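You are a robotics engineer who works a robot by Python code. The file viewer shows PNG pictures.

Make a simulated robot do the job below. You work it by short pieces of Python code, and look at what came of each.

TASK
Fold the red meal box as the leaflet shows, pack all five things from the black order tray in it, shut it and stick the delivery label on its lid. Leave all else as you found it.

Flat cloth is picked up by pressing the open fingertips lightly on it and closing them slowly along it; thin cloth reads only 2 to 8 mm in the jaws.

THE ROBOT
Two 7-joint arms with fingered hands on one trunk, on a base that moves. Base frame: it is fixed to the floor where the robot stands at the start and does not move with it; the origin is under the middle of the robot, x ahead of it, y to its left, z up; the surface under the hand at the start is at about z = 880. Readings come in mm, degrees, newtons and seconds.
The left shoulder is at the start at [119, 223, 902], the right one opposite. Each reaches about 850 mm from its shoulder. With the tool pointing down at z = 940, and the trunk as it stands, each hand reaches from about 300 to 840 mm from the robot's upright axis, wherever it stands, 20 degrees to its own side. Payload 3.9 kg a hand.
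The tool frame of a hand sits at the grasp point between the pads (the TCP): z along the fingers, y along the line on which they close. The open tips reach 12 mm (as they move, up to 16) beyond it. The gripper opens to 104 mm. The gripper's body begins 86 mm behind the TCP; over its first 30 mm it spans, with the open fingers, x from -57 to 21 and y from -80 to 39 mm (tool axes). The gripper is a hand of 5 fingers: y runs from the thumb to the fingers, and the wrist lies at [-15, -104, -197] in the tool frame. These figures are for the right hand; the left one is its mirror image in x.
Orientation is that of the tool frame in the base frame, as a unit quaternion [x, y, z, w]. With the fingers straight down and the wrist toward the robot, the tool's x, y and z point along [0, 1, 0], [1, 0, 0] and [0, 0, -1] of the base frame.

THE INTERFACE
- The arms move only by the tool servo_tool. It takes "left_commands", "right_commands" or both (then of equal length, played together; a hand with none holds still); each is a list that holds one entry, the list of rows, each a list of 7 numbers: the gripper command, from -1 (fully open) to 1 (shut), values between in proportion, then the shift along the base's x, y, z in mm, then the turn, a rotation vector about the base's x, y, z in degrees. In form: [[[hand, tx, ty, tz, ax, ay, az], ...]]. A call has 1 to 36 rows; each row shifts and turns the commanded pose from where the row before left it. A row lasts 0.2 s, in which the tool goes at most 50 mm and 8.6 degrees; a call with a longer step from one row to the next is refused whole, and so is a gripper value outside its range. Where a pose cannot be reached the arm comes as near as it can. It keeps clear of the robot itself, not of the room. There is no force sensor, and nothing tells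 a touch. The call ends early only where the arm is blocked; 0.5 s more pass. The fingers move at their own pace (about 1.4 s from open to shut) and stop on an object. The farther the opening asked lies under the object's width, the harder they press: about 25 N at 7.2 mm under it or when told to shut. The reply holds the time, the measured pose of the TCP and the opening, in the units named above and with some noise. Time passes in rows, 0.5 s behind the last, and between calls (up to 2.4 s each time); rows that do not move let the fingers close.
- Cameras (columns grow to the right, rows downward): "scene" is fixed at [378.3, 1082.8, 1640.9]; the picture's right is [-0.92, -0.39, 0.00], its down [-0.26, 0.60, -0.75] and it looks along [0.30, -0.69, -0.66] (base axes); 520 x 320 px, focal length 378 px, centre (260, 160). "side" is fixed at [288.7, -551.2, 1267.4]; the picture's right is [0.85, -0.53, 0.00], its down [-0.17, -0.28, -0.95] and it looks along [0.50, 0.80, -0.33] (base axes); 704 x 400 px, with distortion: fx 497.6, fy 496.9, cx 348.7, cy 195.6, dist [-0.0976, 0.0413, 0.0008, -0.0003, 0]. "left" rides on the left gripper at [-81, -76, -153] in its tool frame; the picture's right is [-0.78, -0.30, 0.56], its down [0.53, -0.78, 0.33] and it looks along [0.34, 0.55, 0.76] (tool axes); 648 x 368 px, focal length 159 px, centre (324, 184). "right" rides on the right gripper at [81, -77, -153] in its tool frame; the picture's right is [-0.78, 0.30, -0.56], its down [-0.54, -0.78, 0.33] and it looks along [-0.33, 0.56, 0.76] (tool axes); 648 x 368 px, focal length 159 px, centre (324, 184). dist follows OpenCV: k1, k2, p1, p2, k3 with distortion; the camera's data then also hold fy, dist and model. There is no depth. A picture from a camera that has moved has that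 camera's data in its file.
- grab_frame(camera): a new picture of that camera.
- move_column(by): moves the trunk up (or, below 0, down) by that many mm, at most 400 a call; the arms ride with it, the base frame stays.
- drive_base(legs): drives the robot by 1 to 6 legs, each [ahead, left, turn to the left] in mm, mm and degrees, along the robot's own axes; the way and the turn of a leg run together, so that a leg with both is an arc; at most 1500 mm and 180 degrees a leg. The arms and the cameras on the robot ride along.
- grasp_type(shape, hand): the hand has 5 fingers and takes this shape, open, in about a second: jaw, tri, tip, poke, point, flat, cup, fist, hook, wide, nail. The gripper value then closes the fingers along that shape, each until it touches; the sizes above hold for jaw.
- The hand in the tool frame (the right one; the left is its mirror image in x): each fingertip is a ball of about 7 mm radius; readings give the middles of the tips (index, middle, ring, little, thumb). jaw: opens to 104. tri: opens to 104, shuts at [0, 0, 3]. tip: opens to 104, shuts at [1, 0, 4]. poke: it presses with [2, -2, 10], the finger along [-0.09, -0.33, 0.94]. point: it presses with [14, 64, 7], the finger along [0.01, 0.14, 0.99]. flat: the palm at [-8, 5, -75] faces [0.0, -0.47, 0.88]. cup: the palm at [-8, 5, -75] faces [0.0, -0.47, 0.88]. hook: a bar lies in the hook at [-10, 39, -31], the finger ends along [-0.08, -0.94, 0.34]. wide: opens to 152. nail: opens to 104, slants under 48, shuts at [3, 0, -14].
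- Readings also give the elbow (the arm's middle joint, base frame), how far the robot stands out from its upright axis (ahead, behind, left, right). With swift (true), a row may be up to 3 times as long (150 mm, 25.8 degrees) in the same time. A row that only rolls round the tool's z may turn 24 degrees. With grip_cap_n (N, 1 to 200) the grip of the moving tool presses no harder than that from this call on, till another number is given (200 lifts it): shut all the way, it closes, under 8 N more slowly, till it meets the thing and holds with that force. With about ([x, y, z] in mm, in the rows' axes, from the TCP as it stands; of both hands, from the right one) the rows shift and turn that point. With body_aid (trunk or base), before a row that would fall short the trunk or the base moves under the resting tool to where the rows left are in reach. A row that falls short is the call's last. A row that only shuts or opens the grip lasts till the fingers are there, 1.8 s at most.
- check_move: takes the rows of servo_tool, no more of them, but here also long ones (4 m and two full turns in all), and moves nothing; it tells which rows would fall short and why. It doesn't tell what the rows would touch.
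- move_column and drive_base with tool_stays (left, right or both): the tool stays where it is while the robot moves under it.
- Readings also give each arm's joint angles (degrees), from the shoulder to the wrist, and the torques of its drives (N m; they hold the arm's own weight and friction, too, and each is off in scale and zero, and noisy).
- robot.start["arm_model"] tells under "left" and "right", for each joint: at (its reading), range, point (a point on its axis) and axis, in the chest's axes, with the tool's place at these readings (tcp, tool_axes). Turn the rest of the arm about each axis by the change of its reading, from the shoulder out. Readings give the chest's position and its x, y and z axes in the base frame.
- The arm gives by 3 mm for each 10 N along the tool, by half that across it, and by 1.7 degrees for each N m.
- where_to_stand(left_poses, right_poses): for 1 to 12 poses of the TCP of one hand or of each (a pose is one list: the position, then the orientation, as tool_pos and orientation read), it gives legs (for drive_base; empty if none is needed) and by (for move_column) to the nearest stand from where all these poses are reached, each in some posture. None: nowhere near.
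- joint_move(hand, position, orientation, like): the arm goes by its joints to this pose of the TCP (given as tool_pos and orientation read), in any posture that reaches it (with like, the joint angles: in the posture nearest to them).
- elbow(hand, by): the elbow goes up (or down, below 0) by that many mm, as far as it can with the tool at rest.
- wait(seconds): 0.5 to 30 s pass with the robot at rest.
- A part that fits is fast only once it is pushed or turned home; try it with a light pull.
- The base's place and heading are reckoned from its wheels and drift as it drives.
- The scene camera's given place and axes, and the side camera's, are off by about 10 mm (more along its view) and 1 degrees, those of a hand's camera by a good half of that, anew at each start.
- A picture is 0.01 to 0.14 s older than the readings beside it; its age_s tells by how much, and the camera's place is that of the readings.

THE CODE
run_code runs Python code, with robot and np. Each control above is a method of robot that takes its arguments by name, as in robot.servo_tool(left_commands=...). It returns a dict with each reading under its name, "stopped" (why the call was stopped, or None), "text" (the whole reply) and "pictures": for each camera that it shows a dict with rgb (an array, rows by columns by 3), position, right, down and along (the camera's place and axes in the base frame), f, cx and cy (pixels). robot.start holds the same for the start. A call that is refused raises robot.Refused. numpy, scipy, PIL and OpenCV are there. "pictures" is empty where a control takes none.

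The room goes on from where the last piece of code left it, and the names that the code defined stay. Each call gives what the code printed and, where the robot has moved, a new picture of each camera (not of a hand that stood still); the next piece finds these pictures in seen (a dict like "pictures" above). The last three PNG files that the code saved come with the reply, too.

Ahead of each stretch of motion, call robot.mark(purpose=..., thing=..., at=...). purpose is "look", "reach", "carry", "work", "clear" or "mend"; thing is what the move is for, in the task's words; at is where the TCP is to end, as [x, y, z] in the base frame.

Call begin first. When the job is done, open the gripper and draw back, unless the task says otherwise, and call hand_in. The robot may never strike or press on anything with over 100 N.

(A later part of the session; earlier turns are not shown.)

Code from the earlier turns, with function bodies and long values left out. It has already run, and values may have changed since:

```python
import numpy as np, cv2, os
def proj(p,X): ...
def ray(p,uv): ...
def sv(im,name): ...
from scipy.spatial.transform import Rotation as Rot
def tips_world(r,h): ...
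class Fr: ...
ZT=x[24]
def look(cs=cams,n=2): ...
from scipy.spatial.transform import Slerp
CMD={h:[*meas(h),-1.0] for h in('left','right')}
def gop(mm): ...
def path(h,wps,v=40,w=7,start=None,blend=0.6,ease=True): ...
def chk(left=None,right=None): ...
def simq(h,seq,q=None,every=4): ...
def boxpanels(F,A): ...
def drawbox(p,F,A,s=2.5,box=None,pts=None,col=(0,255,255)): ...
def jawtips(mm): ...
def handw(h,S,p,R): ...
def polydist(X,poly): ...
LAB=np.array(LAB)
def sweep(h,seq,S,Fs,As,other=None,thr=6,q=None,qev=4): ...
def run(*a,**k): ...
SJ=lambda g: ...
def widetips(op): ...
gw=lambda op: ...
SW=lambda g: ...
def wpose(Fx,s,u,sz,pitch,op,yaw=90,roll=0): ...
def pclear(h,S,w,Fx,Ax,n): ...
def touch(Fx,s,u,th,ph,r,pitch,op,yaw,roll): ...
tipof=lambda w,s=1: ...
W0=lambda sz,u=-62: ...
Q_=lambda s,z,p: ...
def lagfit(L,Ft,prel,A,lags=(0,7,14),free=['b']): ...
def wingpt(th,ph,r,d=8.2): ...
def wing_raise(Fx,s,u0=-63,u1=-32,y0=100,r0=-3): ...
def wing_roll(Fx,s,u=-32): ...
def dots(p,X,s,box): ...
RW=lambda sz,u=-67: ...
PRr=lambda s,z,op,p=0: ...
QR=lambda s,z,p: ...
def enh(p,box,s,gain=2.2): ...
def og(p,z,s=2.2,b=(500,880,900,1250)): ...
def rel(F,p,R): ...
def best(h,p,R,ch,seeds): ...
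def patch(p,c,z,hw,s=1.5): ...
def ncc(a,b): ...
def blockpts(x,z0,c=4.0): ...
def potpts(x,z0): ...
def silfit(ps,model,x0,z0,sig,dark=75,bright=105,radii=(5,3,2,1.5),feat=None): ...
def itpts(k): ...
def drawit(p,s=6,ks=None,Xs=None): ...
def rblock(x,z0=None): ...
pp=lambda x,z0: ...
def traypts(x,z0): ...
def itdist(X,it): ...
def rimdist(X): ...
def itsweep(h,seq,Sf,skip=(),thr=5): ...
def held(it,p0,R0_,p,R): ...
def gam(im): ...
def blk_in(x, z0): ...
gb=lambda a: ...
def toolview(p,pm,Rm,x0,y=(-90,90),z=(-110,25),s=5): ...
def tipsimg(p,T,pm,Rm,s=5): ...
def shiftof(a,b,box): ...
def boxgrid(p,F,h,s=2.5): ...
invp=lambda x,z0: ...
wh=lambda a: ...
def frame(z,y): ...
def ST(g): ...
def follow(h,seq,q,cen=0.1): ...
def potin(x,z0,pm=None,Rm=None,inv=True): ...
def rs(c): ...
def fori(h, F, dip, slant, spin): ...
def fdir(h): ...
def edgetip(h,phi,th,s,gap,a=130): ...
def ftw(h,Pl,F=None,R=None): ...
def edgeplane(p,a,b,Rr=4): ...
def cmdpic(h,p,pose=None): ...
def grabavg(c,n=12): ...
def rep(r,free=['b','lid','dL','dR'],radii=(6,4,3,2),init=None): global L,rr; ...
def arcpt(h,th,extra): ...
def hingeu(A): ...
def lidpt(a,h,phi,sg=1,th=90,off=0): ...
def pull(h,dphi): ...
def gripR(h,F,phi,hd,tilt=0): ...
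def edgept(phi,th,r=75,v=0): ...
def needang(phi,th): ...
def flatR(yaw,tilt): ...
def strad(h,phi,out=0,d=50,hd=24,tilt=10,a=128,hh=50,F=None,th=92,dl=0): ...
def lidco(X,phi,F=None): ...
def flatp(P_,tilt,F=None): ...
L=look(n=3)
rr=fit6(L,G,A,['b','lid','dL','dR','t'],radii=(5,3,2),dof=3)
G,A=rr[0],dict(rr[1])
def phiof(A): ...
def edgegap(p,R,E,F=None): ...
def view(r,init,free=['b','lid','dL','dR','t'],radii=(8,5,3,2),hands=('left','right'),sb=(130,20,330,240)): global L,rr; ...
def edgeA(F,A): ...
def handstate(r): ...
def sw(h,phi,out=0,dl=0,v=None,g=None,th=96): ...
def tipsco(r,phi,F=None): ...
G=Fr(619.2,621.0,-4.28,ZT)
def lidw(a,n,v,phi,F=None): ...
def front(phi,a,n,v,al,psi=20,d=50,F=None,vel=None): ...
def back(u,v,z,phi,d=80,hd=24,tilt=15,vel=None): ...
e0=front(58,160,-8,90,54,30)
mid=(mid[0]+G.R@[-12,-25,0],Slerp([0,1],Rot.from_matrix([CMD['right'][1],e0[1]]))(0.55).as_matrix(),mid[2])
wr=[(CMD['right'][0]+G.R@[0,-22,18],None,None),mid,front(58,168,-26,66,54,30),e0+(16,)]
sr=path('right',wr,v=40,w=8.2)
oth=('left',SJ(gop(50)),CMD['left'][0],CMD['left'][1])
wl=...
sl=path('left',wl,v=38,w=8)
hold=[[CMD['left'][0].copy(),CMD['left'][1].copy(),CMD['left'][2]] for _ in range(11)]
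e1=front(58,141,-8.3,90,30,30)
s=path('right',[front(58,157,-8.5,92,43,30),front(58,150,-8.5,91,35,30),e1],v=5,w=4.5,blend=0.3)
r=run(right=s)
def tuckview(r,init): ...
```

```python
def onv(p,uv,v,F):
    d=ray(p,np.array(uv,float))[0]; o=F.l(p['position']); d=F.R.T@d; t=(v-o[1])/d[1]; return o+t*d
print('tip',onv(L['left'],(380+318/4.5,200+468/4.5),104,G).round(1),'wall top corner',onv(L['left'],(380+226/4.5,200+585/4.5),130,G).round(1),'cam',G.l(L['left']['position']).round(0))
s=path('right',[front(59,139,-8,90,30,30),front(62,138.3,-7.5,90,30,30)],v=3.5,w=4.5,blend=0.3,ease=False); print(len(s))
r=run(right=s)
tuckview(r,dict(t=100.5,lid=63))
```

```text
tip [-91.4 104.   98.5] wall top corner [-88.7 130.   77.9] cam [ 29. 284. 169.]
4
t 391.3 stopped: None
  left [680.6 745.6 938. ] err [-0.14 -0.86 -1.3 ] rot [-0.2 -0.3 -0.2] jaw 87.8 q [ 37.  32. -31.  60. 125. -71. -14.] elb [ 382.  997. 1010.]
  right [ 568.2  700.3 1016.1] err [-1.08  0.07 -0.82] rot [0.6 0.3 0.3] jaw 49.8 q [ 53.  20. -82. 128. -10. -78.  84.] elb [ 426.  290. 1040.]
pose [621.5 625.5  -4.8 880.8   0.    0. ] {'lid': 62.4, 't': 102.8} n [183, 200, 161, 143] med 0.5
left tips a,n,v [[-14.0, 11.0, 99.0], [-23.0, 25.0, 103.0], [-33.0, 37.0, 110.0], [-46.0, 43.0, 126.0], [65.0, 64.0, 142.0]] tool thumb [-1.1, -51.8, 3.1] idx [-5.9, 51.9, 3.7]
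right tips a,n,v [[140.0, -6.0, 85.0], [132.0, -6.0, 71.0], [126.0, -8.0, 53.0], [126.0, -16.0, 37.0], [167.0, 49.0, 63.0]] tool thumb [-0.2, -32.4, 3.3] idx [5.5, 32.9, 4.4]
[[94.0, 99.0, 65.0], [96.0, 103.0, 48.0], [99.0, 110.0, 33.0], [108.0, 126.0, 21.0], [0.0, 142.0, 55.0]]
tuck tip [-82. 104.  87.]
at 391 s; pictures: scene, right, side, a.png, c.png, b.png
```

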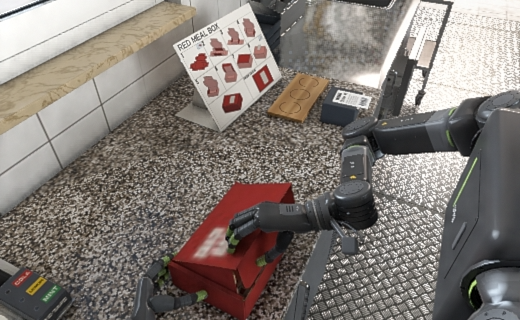

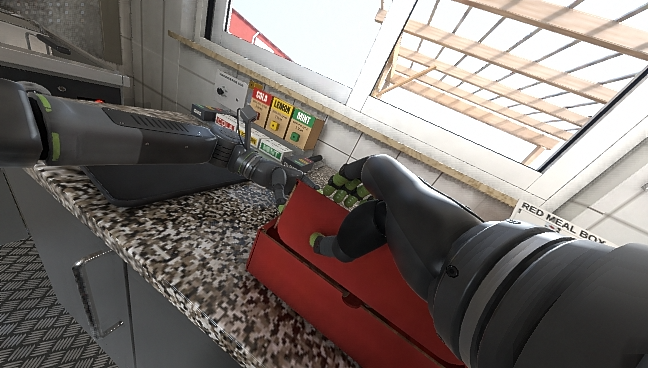

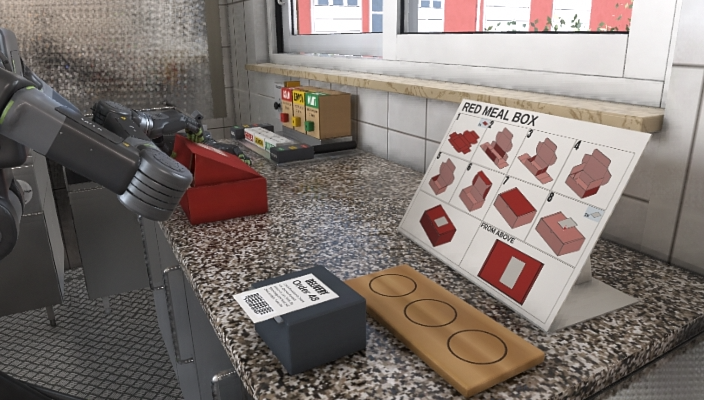

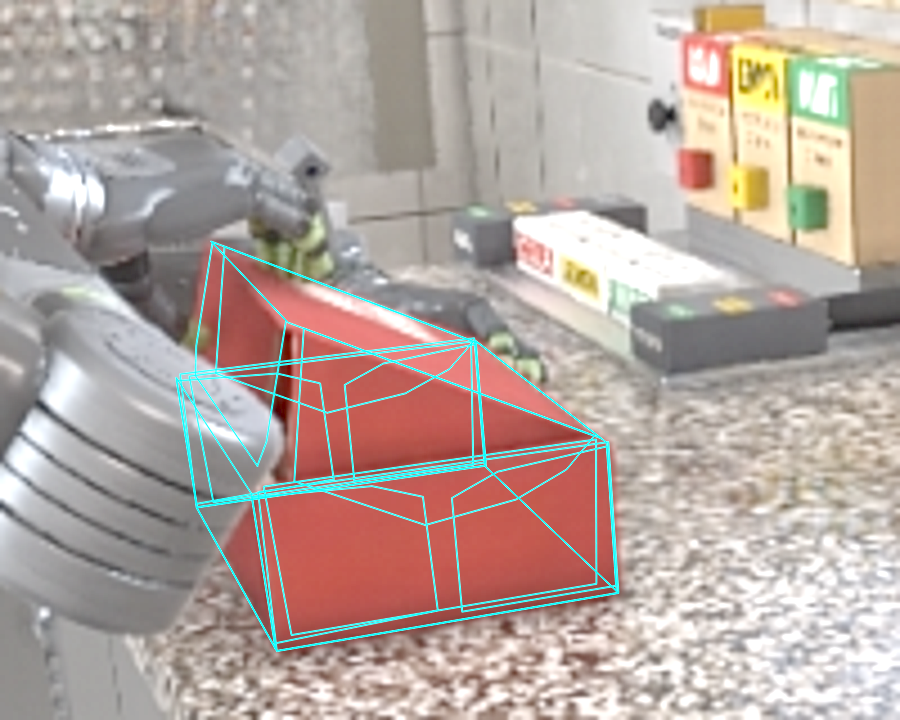

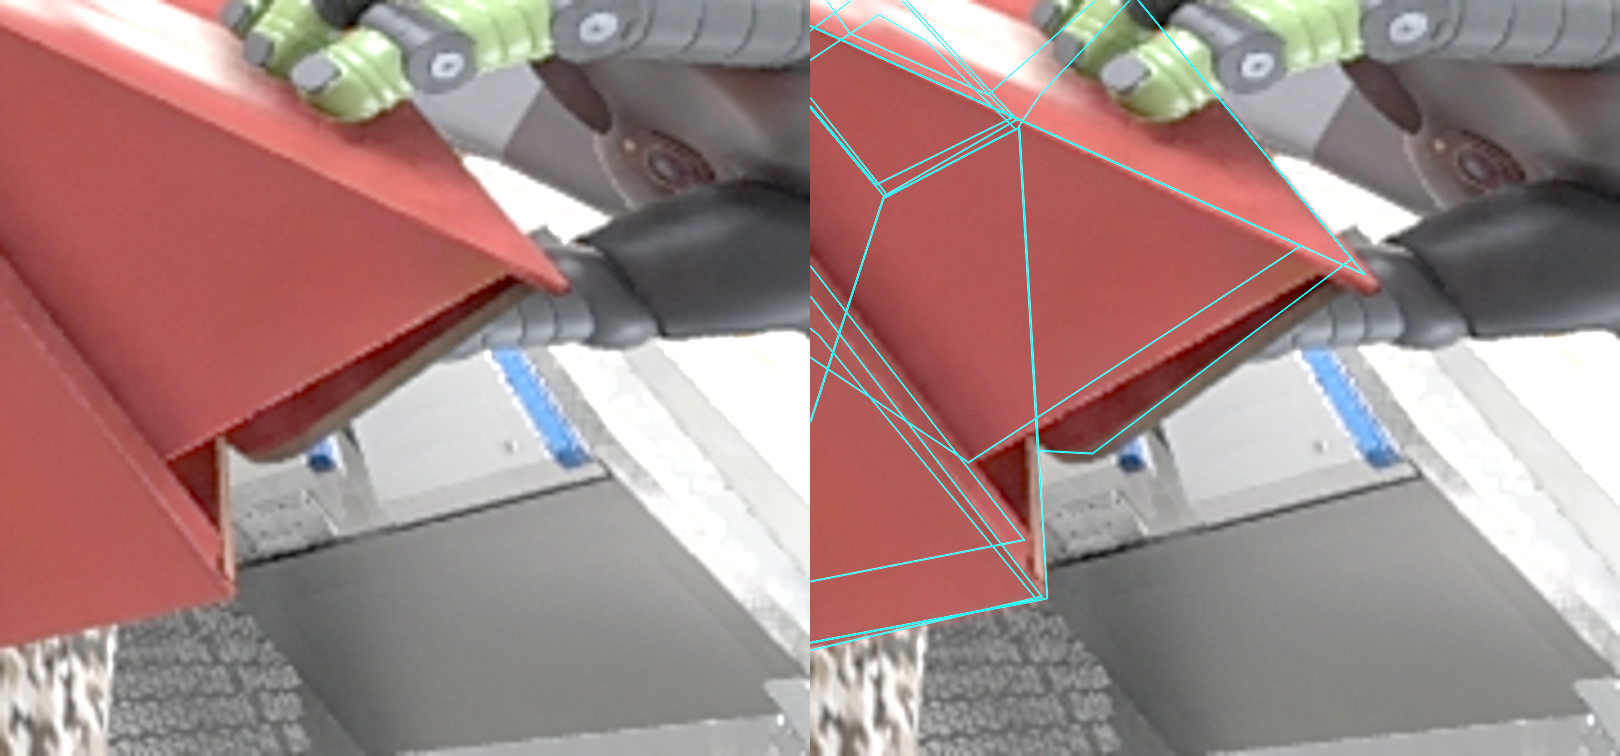

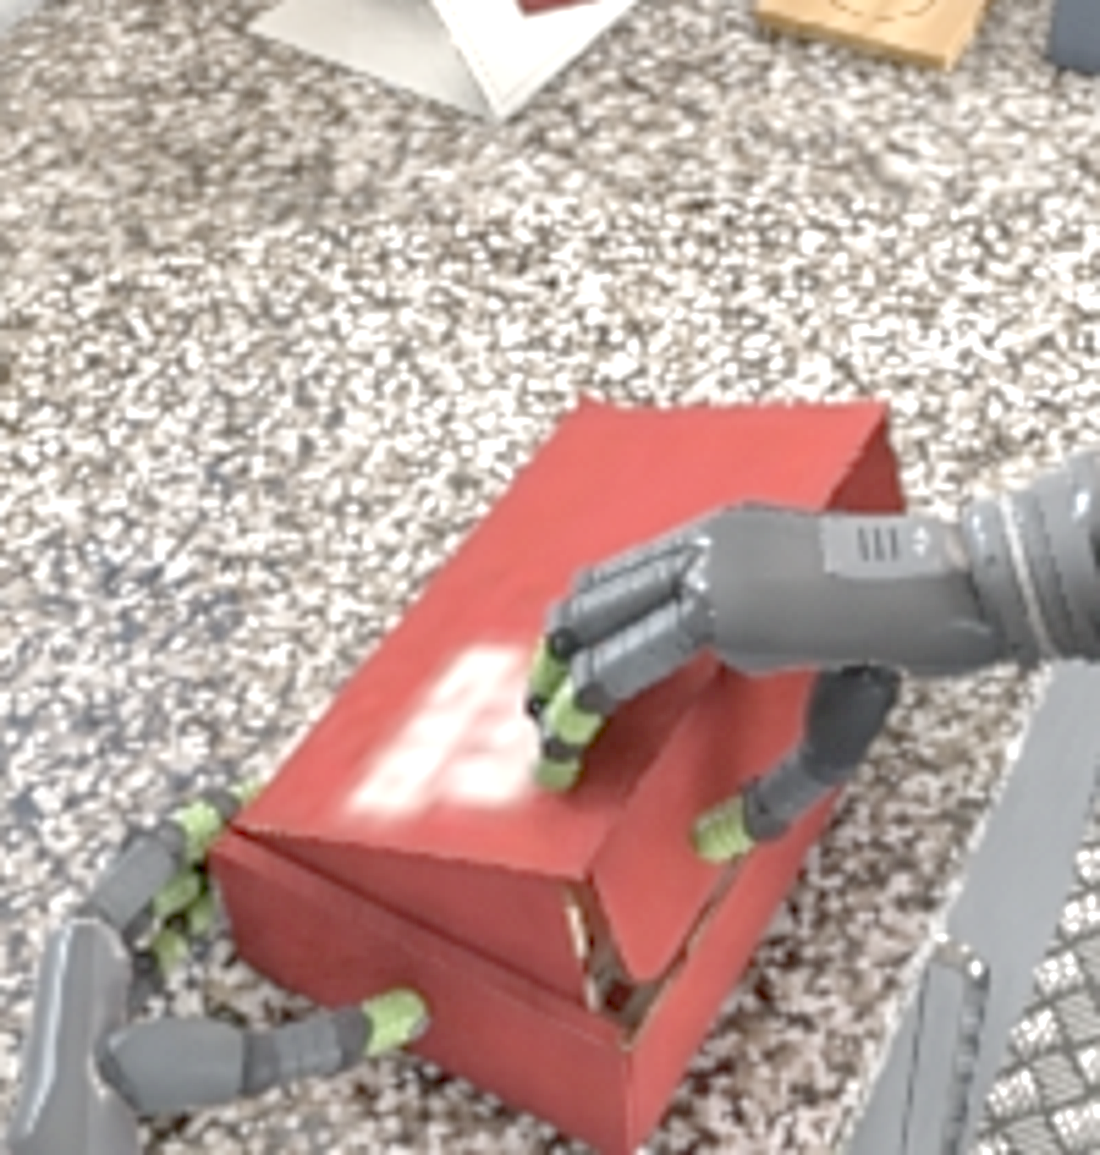

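```python
L=look(n=6)
print({c:G.l(L[c]['position']).round(0).tolist() for c in L})
sv(gam(drawbox(L['right'],None,A,s=6,box=(235,190,475,368)).astype(float)),'a.png')
sv(gam(drawbox(L['scene'],None,A,s=14,box=(225,235,305,315)).astype(float)),'b.png')
```

```text
{'scene': [-270.0, 436.0, 744.0], 'side': [-239.0, -1182.0, 388.0], 'left': [30.0, 284.0, 169.0], 'right': [-224.0, 57.0, 239.0]}
at 391 s; pictures: a.png, b.png
```

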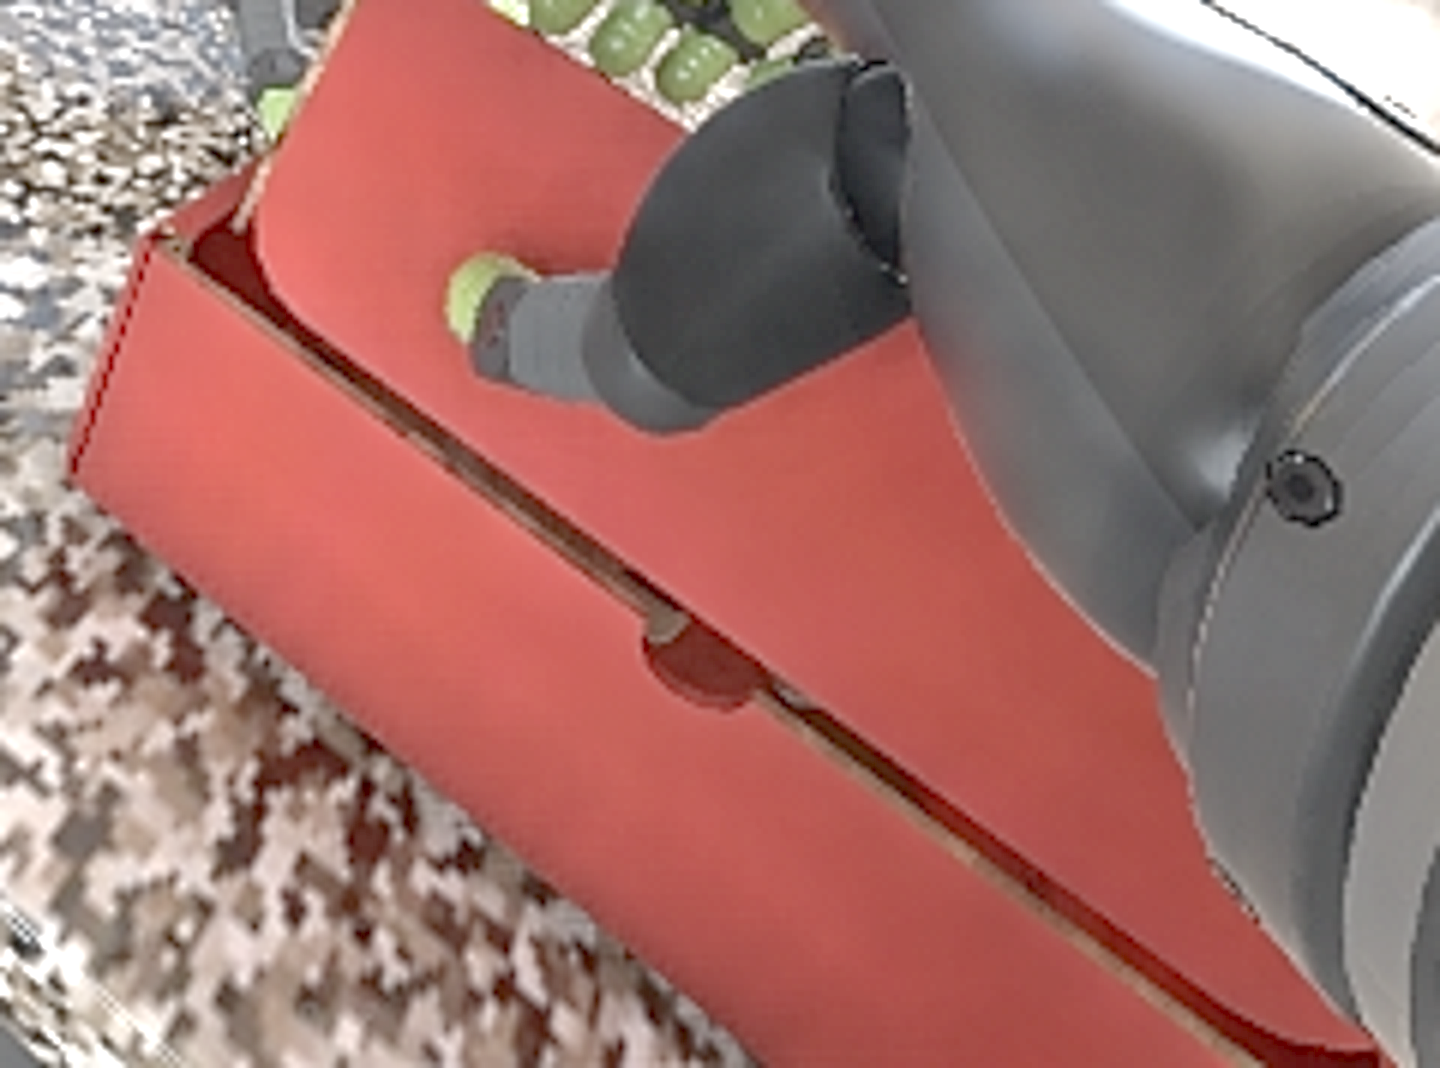

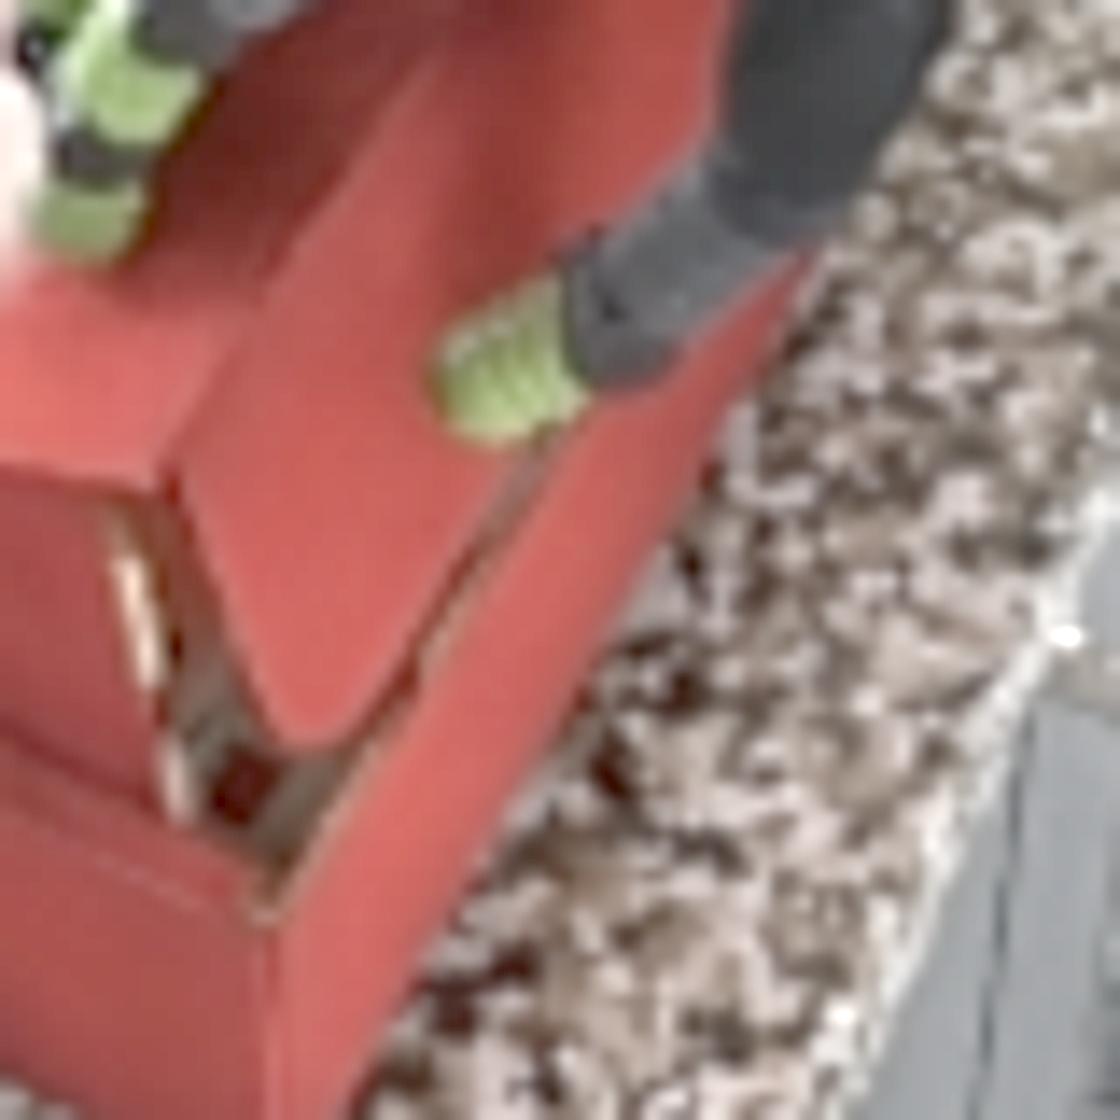

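```python
s=path('right',[front(65.5,138.3,-7.2,90,30,30),front(68.5,138.8,-7,90,30.5,30)],v=4.5,w=4.5,blend=0.3,ease=False); print(len(s))
robot.mark(purpose='work',thing='lid of the red meal box',at=s[-1][0].tolist())
r=run(right=s)
tuckview(r,dict(t=102,lid=68.5))
sv(gam(drawbox(L['right'],None,A,s=6,box=(235,190,475,368)).astype(float)),'b.png')
```

```text
4
t 392.6 stopped: None
  left [680.6 745.3 937.9] err [-0.14 -1.16 -1.4 ] rot [-0.2 -0.3 -0.2] jaw 86.9 q [ 37.  32. -31.  60. 125. -71. -14.] elb [ 382.  997. 1010.]
  right [ 562.5  700.5 1001.4] err [-0.72 -0.07  1.04] rot [ 0.3 -0.  -0.1] jaw 49.9 q [ 50.  20. -87. 127. -22. -76.  85.] elb [ 414.  288. 1024.]
pose [621.5 625.1  -4.6 880.8   0.    0. ] {'lid': 68.6, 't': 101.4} n [181, 199, 158, 133] med 0.5
left tips a,n,v [[-12.0, 13.0, 99.0], [-20.0, 28.0, 103.0], [-29.0, 41.0, 110.0], [-41.0, 48.0, 126.0], [71.0, 56.0, 143.0]] tool thumb [-1.1, -51.8, 3.1] idx [-5.8, 51.3, 4.4]
right tips a,n,v [[141.0, -8.0, 85.0], [133.0, -7.0, 71.0], [127.0, -9.0, 54.0], [128.0, -17.0, 37.0], [166.0, 49.0, 64.0]] tool thumb [-0.7, -32.8, 5.0] idx [5.5, 32.9, 4.4]
[[94.0, 99.0, 64.0], [96.0, 103.0, 48.0], [99.0, 110.0, 32.0], [108.0, 126.0, 21.0], [1.0, 143.0, 55.0]]
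tuck tip [-83.3 104.   68.9]
at 393 s; pictures: scene, right, side, a.png, c.png, b.png
```

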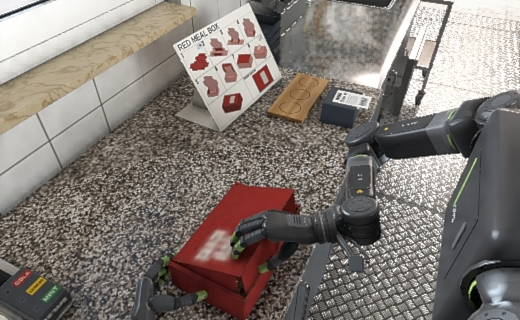

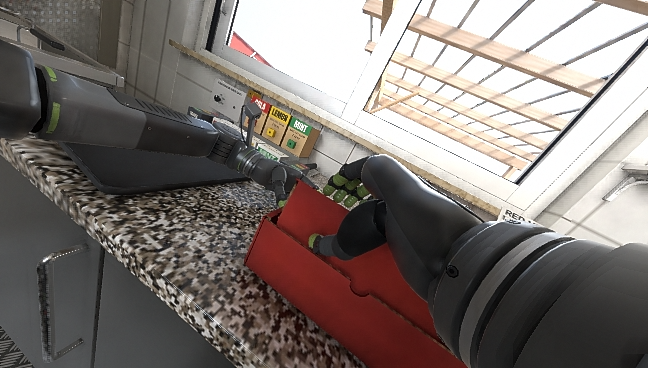

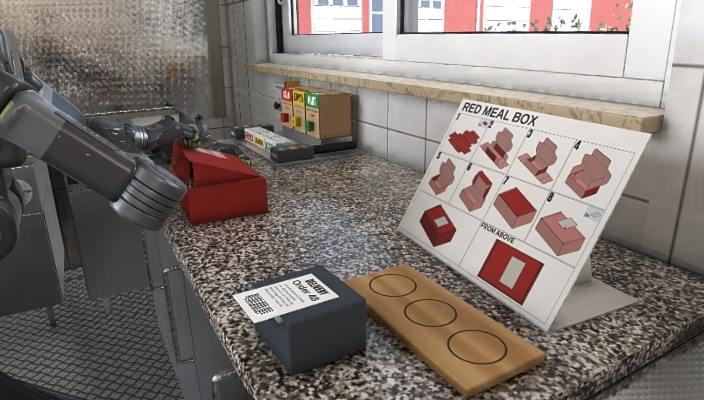

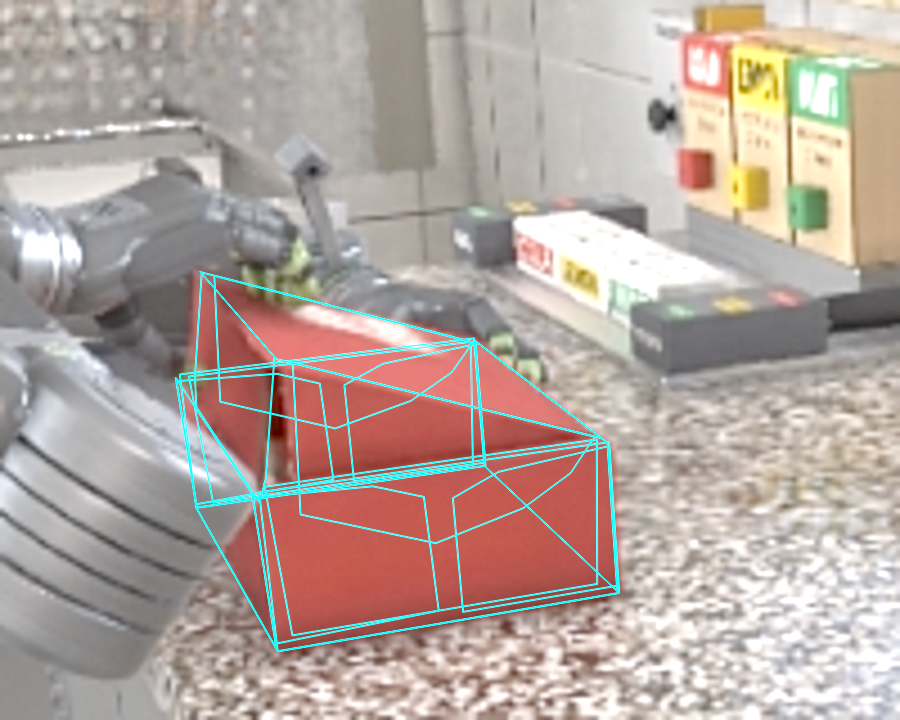

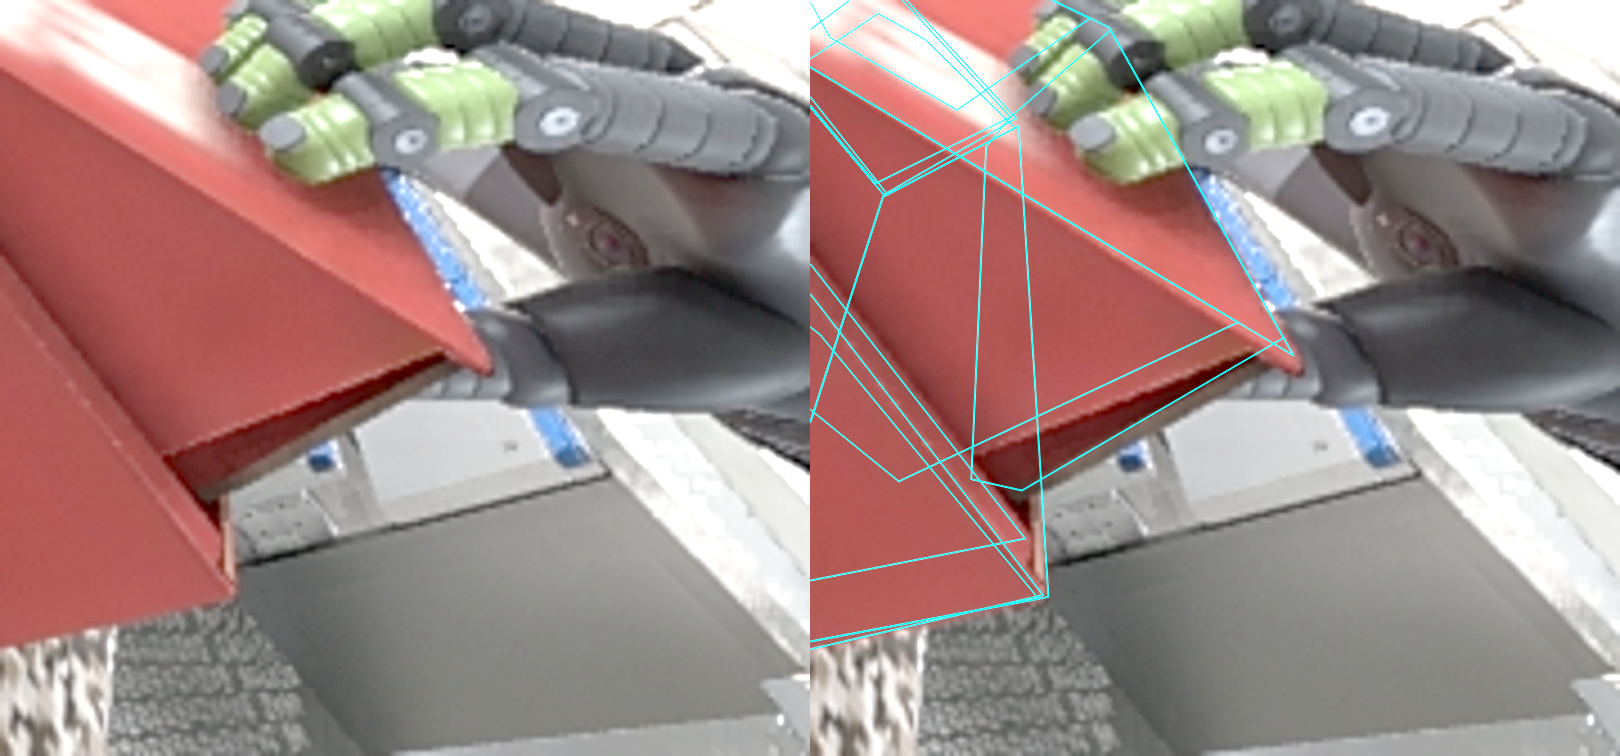

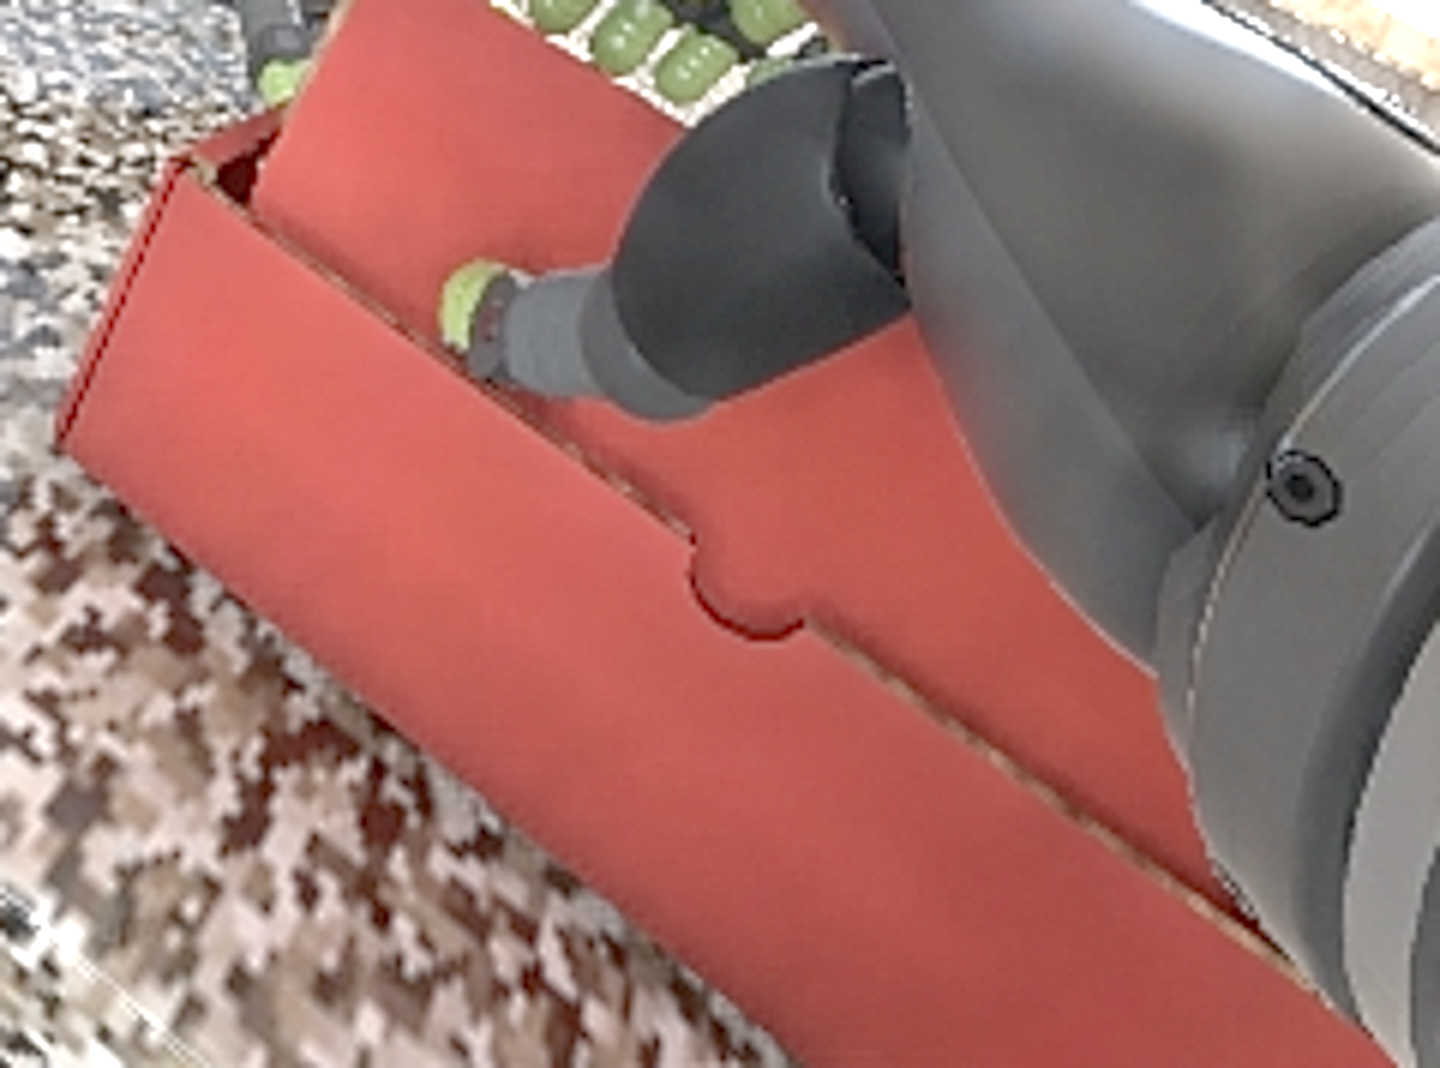

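```python
G=Fr(621.0,621.5,-4.5,ZT)
wp=[front(70.3,142,-7,89.5,42,30),front(73.5,144,-6.5,89.5,54,30),front(81,146,-6,89.5,62,30),front(90,146,-5,89.5,62,30)]
s=path('right',wp,v=8,w=6,blend=0.3); print(len(s))
for p,R,g in s:
    T=np.array([G.l(x) for x in jawtips(50)@R.T+p]); X=handw('right',SJ(g),p,R); m=SJ(g)[:,4]==4
    d=(polydist(X,boxpanels(G,A)['f'])-SJ(g)[:,3]-1.5)[m].min(); print(T[0].round(0),T[4].round(0),round(d,1))
simq('right',s,every=5); chk(right=s)
```

```text
10
[-42.  89. 138.] [-89.  65.  98.] 6.1
[-44.  89. 136.] [-93.  63. 102.] 10.0
[-47.  90. 132.] [-98.  60. 104.] 12.8
[-50.  90. 126.] [-102.   57.  103.] 13.6
[-53.  90. 118.] [-105.   56.   95.] 9.6
[-56.  90. 110.] [-107.   55.   88.] 7.7
[-57.  89. 103.] [-107.   55.   79.] 6.4
[-58.  90.  96.] [-107.   55.   70.] 6.3
[-59.  90.  90.] [-106.   55.   61.] 6.2
[-59.  90.  86.] [-106.   55.   56.] 6.2
0 [ 562.  700. 1001.] [ 43.  19. -78. 127. -18. -74.  74.] 0.1 0.0 elb [390. 300. 997.]
5 [546. 697. 983.] [ 42.  12. -68. 125.   3. -86.  56.] 0.0 0.0 elb [394. 334. 989.]
9 [545. 697. 955.] [ 28.  12. -67. 124. -15. -76.  47.] 0.0 0.0 elb [330. 339. 943.]
10 rows: every row is in reach
right fingertips at the last pose, as now bent (base frame): [[570.0, 715.0, 967.0], [577.0, 700.0, 966.0], [582.0, 683.0, 970.0], [586.0, 669.0, 982.0], [520.0, 685.0, 936.0]]
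at 393 s; pictures: scene, side
```

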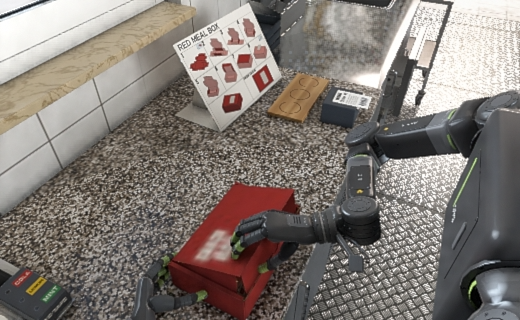

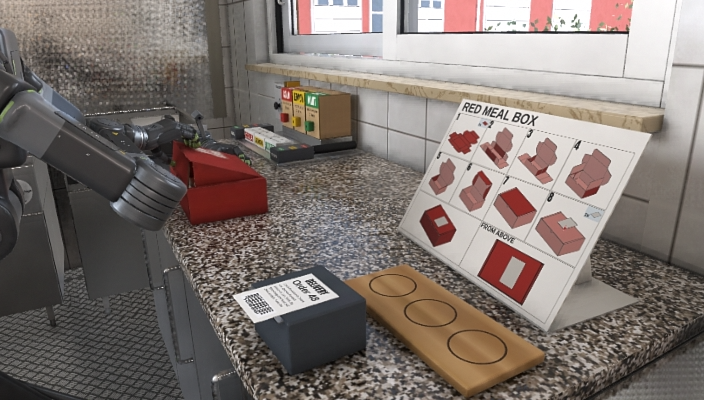

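```python
robot.mark(purpose='work',thing='lid of the red meal box',at=s[-1][0].tolist())
r=run(right=s)
tuckview(r,dict(t=88,lid=89))
sv(gam(drawbox(L['right'],None,A,s=4.5,box=(215,150,495,368)).astype(float)),'b.png')
```

```text
t 395.1 stopped: None
  left [680.3 745.8 938. ] err [-0.44 -0.66 -1.3 ] rot [-0.2 -0.3 -0.2] jaw 87.7 q [ 37.  32. -31.  60. 125. -71. -14.] elb [ 382.  997. 1010.]
  right [544.2 696.7 956.7] err [-0.59 -0.36  1.67] rot [ 0.3 -0.3  0.1] jaw 50.7 q [ 55.  18. -91. 125.  -8. -82.  76.] elb [ 431.  305. 1043.]
pose [619.8 625.7  -4.4 880.8   0.    0. ] {'lid': 88.4, 't': 85.3} n [198, 222, 202, 102] med 0.48
left tips a,n,v [[-9.0, 17.0, 98.0], [-11.0, 33.0, 102.0], [-16.0, 48.0, 109.0], [-24.0, 59.0, 126.0], [84.0, 29.0, 143.0]] tool thumb [-1.1, -51.8, 3.1] idx [-5.4, 51.2, 4.7]
right tips a,n,v [[145.0, -3.0, 85.0], [137.0, -3.0, 71.0], [129.0, -7.0, 54.0], [125.0, -18.0, 40.0], [191.0, 29.0, 51.0]] tool thumb [-0.2, -33.4, 3.0] idx [5.8, 31.9, 3.1]
[[95.0, 98.0, 64.0], [98.0, 102.0, 48.0], [101.0, 109.0, 33.0], [110.0, 126.0, 21.0], [2.0, 143.0, 55.0]]
tuck tip [-90.3 104.   11.5]
at 395 s; pictures: scene, right, side, a.png, c.png, b.png
```

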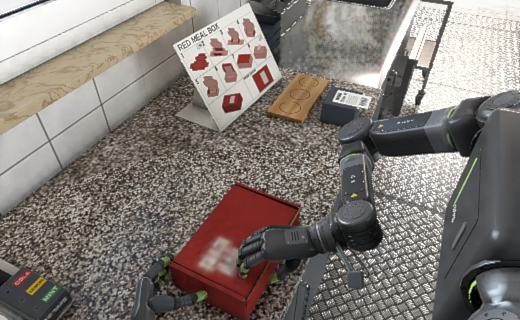

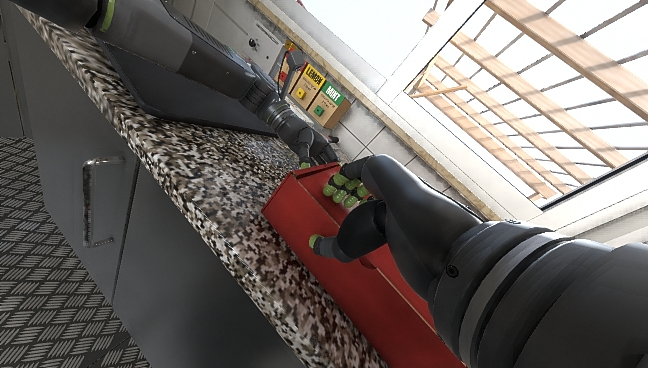

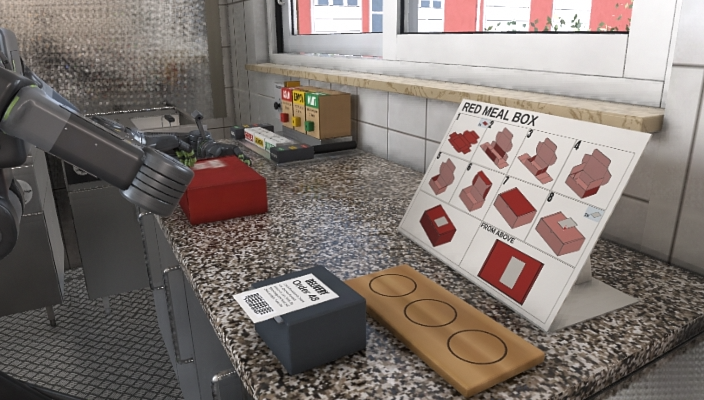

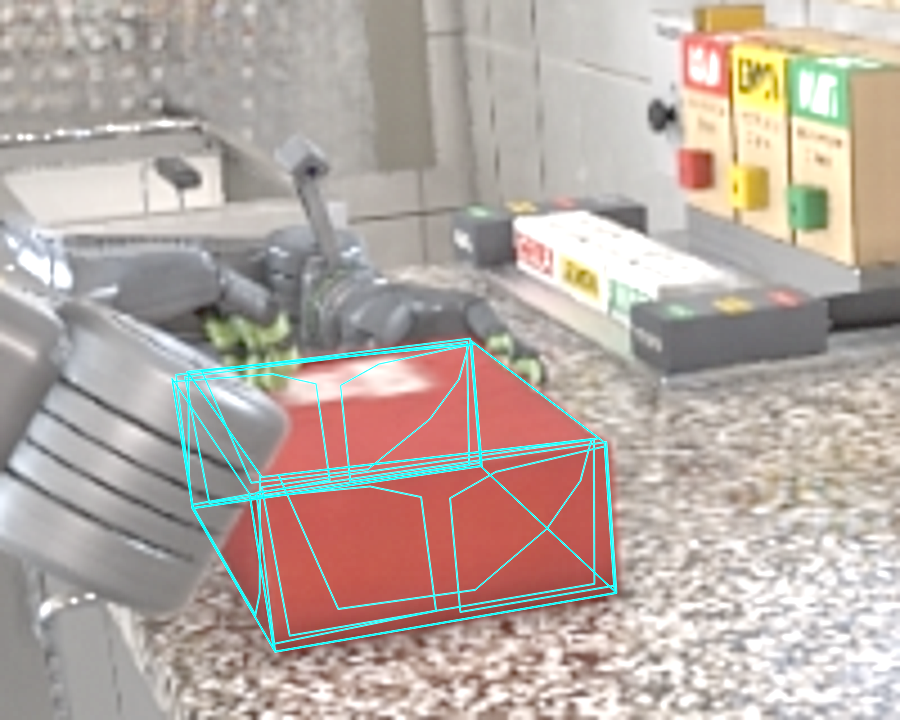

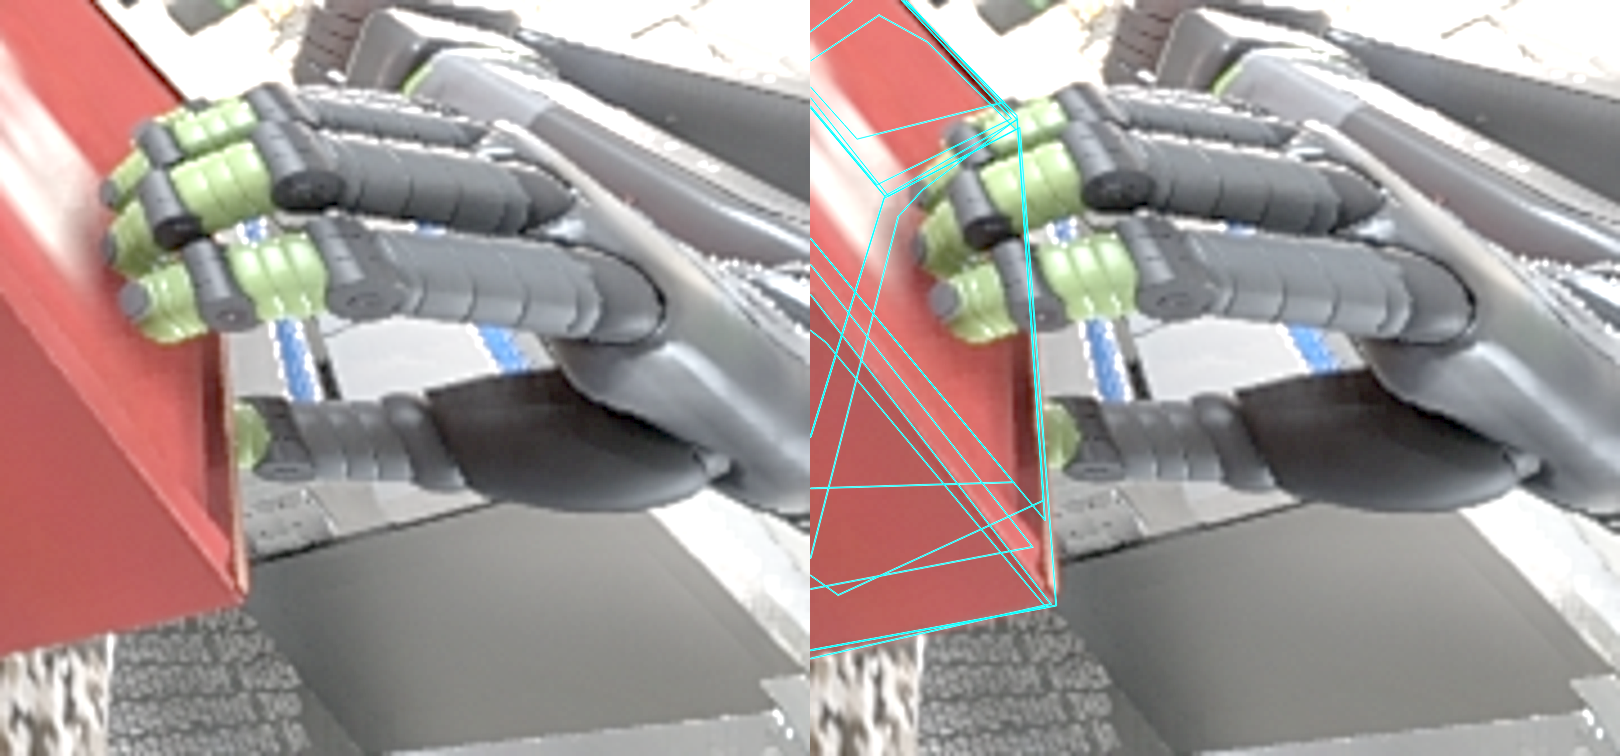

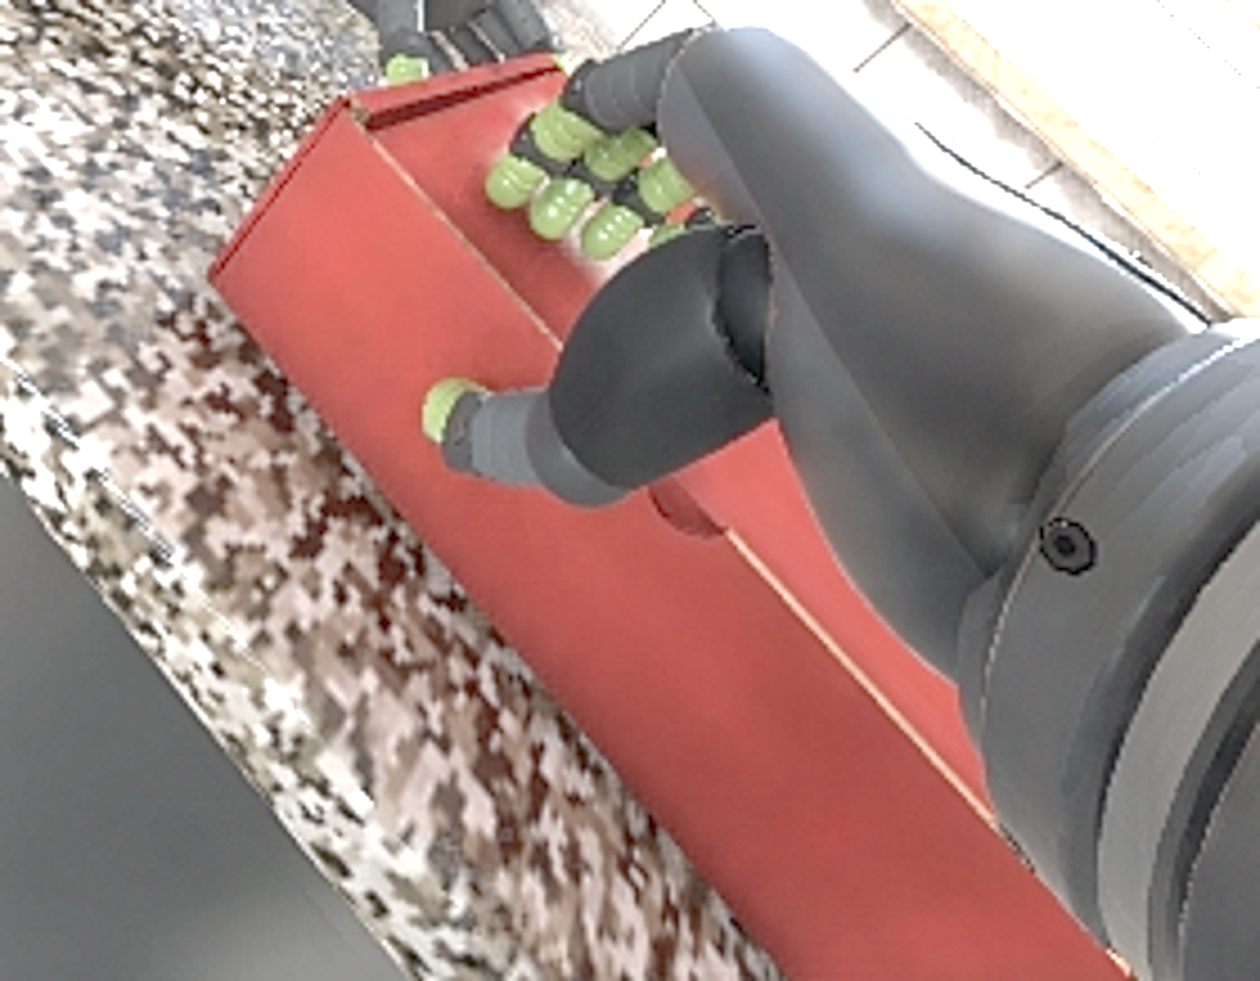

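```python
print(np.array(LAB).round(1))
L=look(cs=['side','scene'],n=8)
bx=(220,250,380,380); s_=8
im=drawbox(L['side'],None,A,s=s_,box=bx)
for X in LAB:
    u=proj(L['side'],np.array(X)+[-2,-2.7,0])[0]; cv2.circle(im,(int((u[0]-bx[0])*s_),int((u[1]-bx[1])*s_)),4,(255,0,0),1)
sv(im,'a.png')
bx2=(310,75,380,135); im=drawbox(L['scene'],None,A,s=14,box=bx2)
for X in LAB:
    u=proj(L['scene'],np.array(X)+[-2,-2.7,0])[0]; cv2.circle(im,(int((u[0]-bx2[0])*14),int((u[1]-bx2[1])*14)),5,(255,0,0),1)
sv(im,'b.png')
```

```text
[[458.2  18.  957.8]
 [457.9 -57.1 956.3]
 [572.6 -58.  957.4]
 [573.   20.4 956.1]]
at 395 s; pictures: a.png, b.png
```

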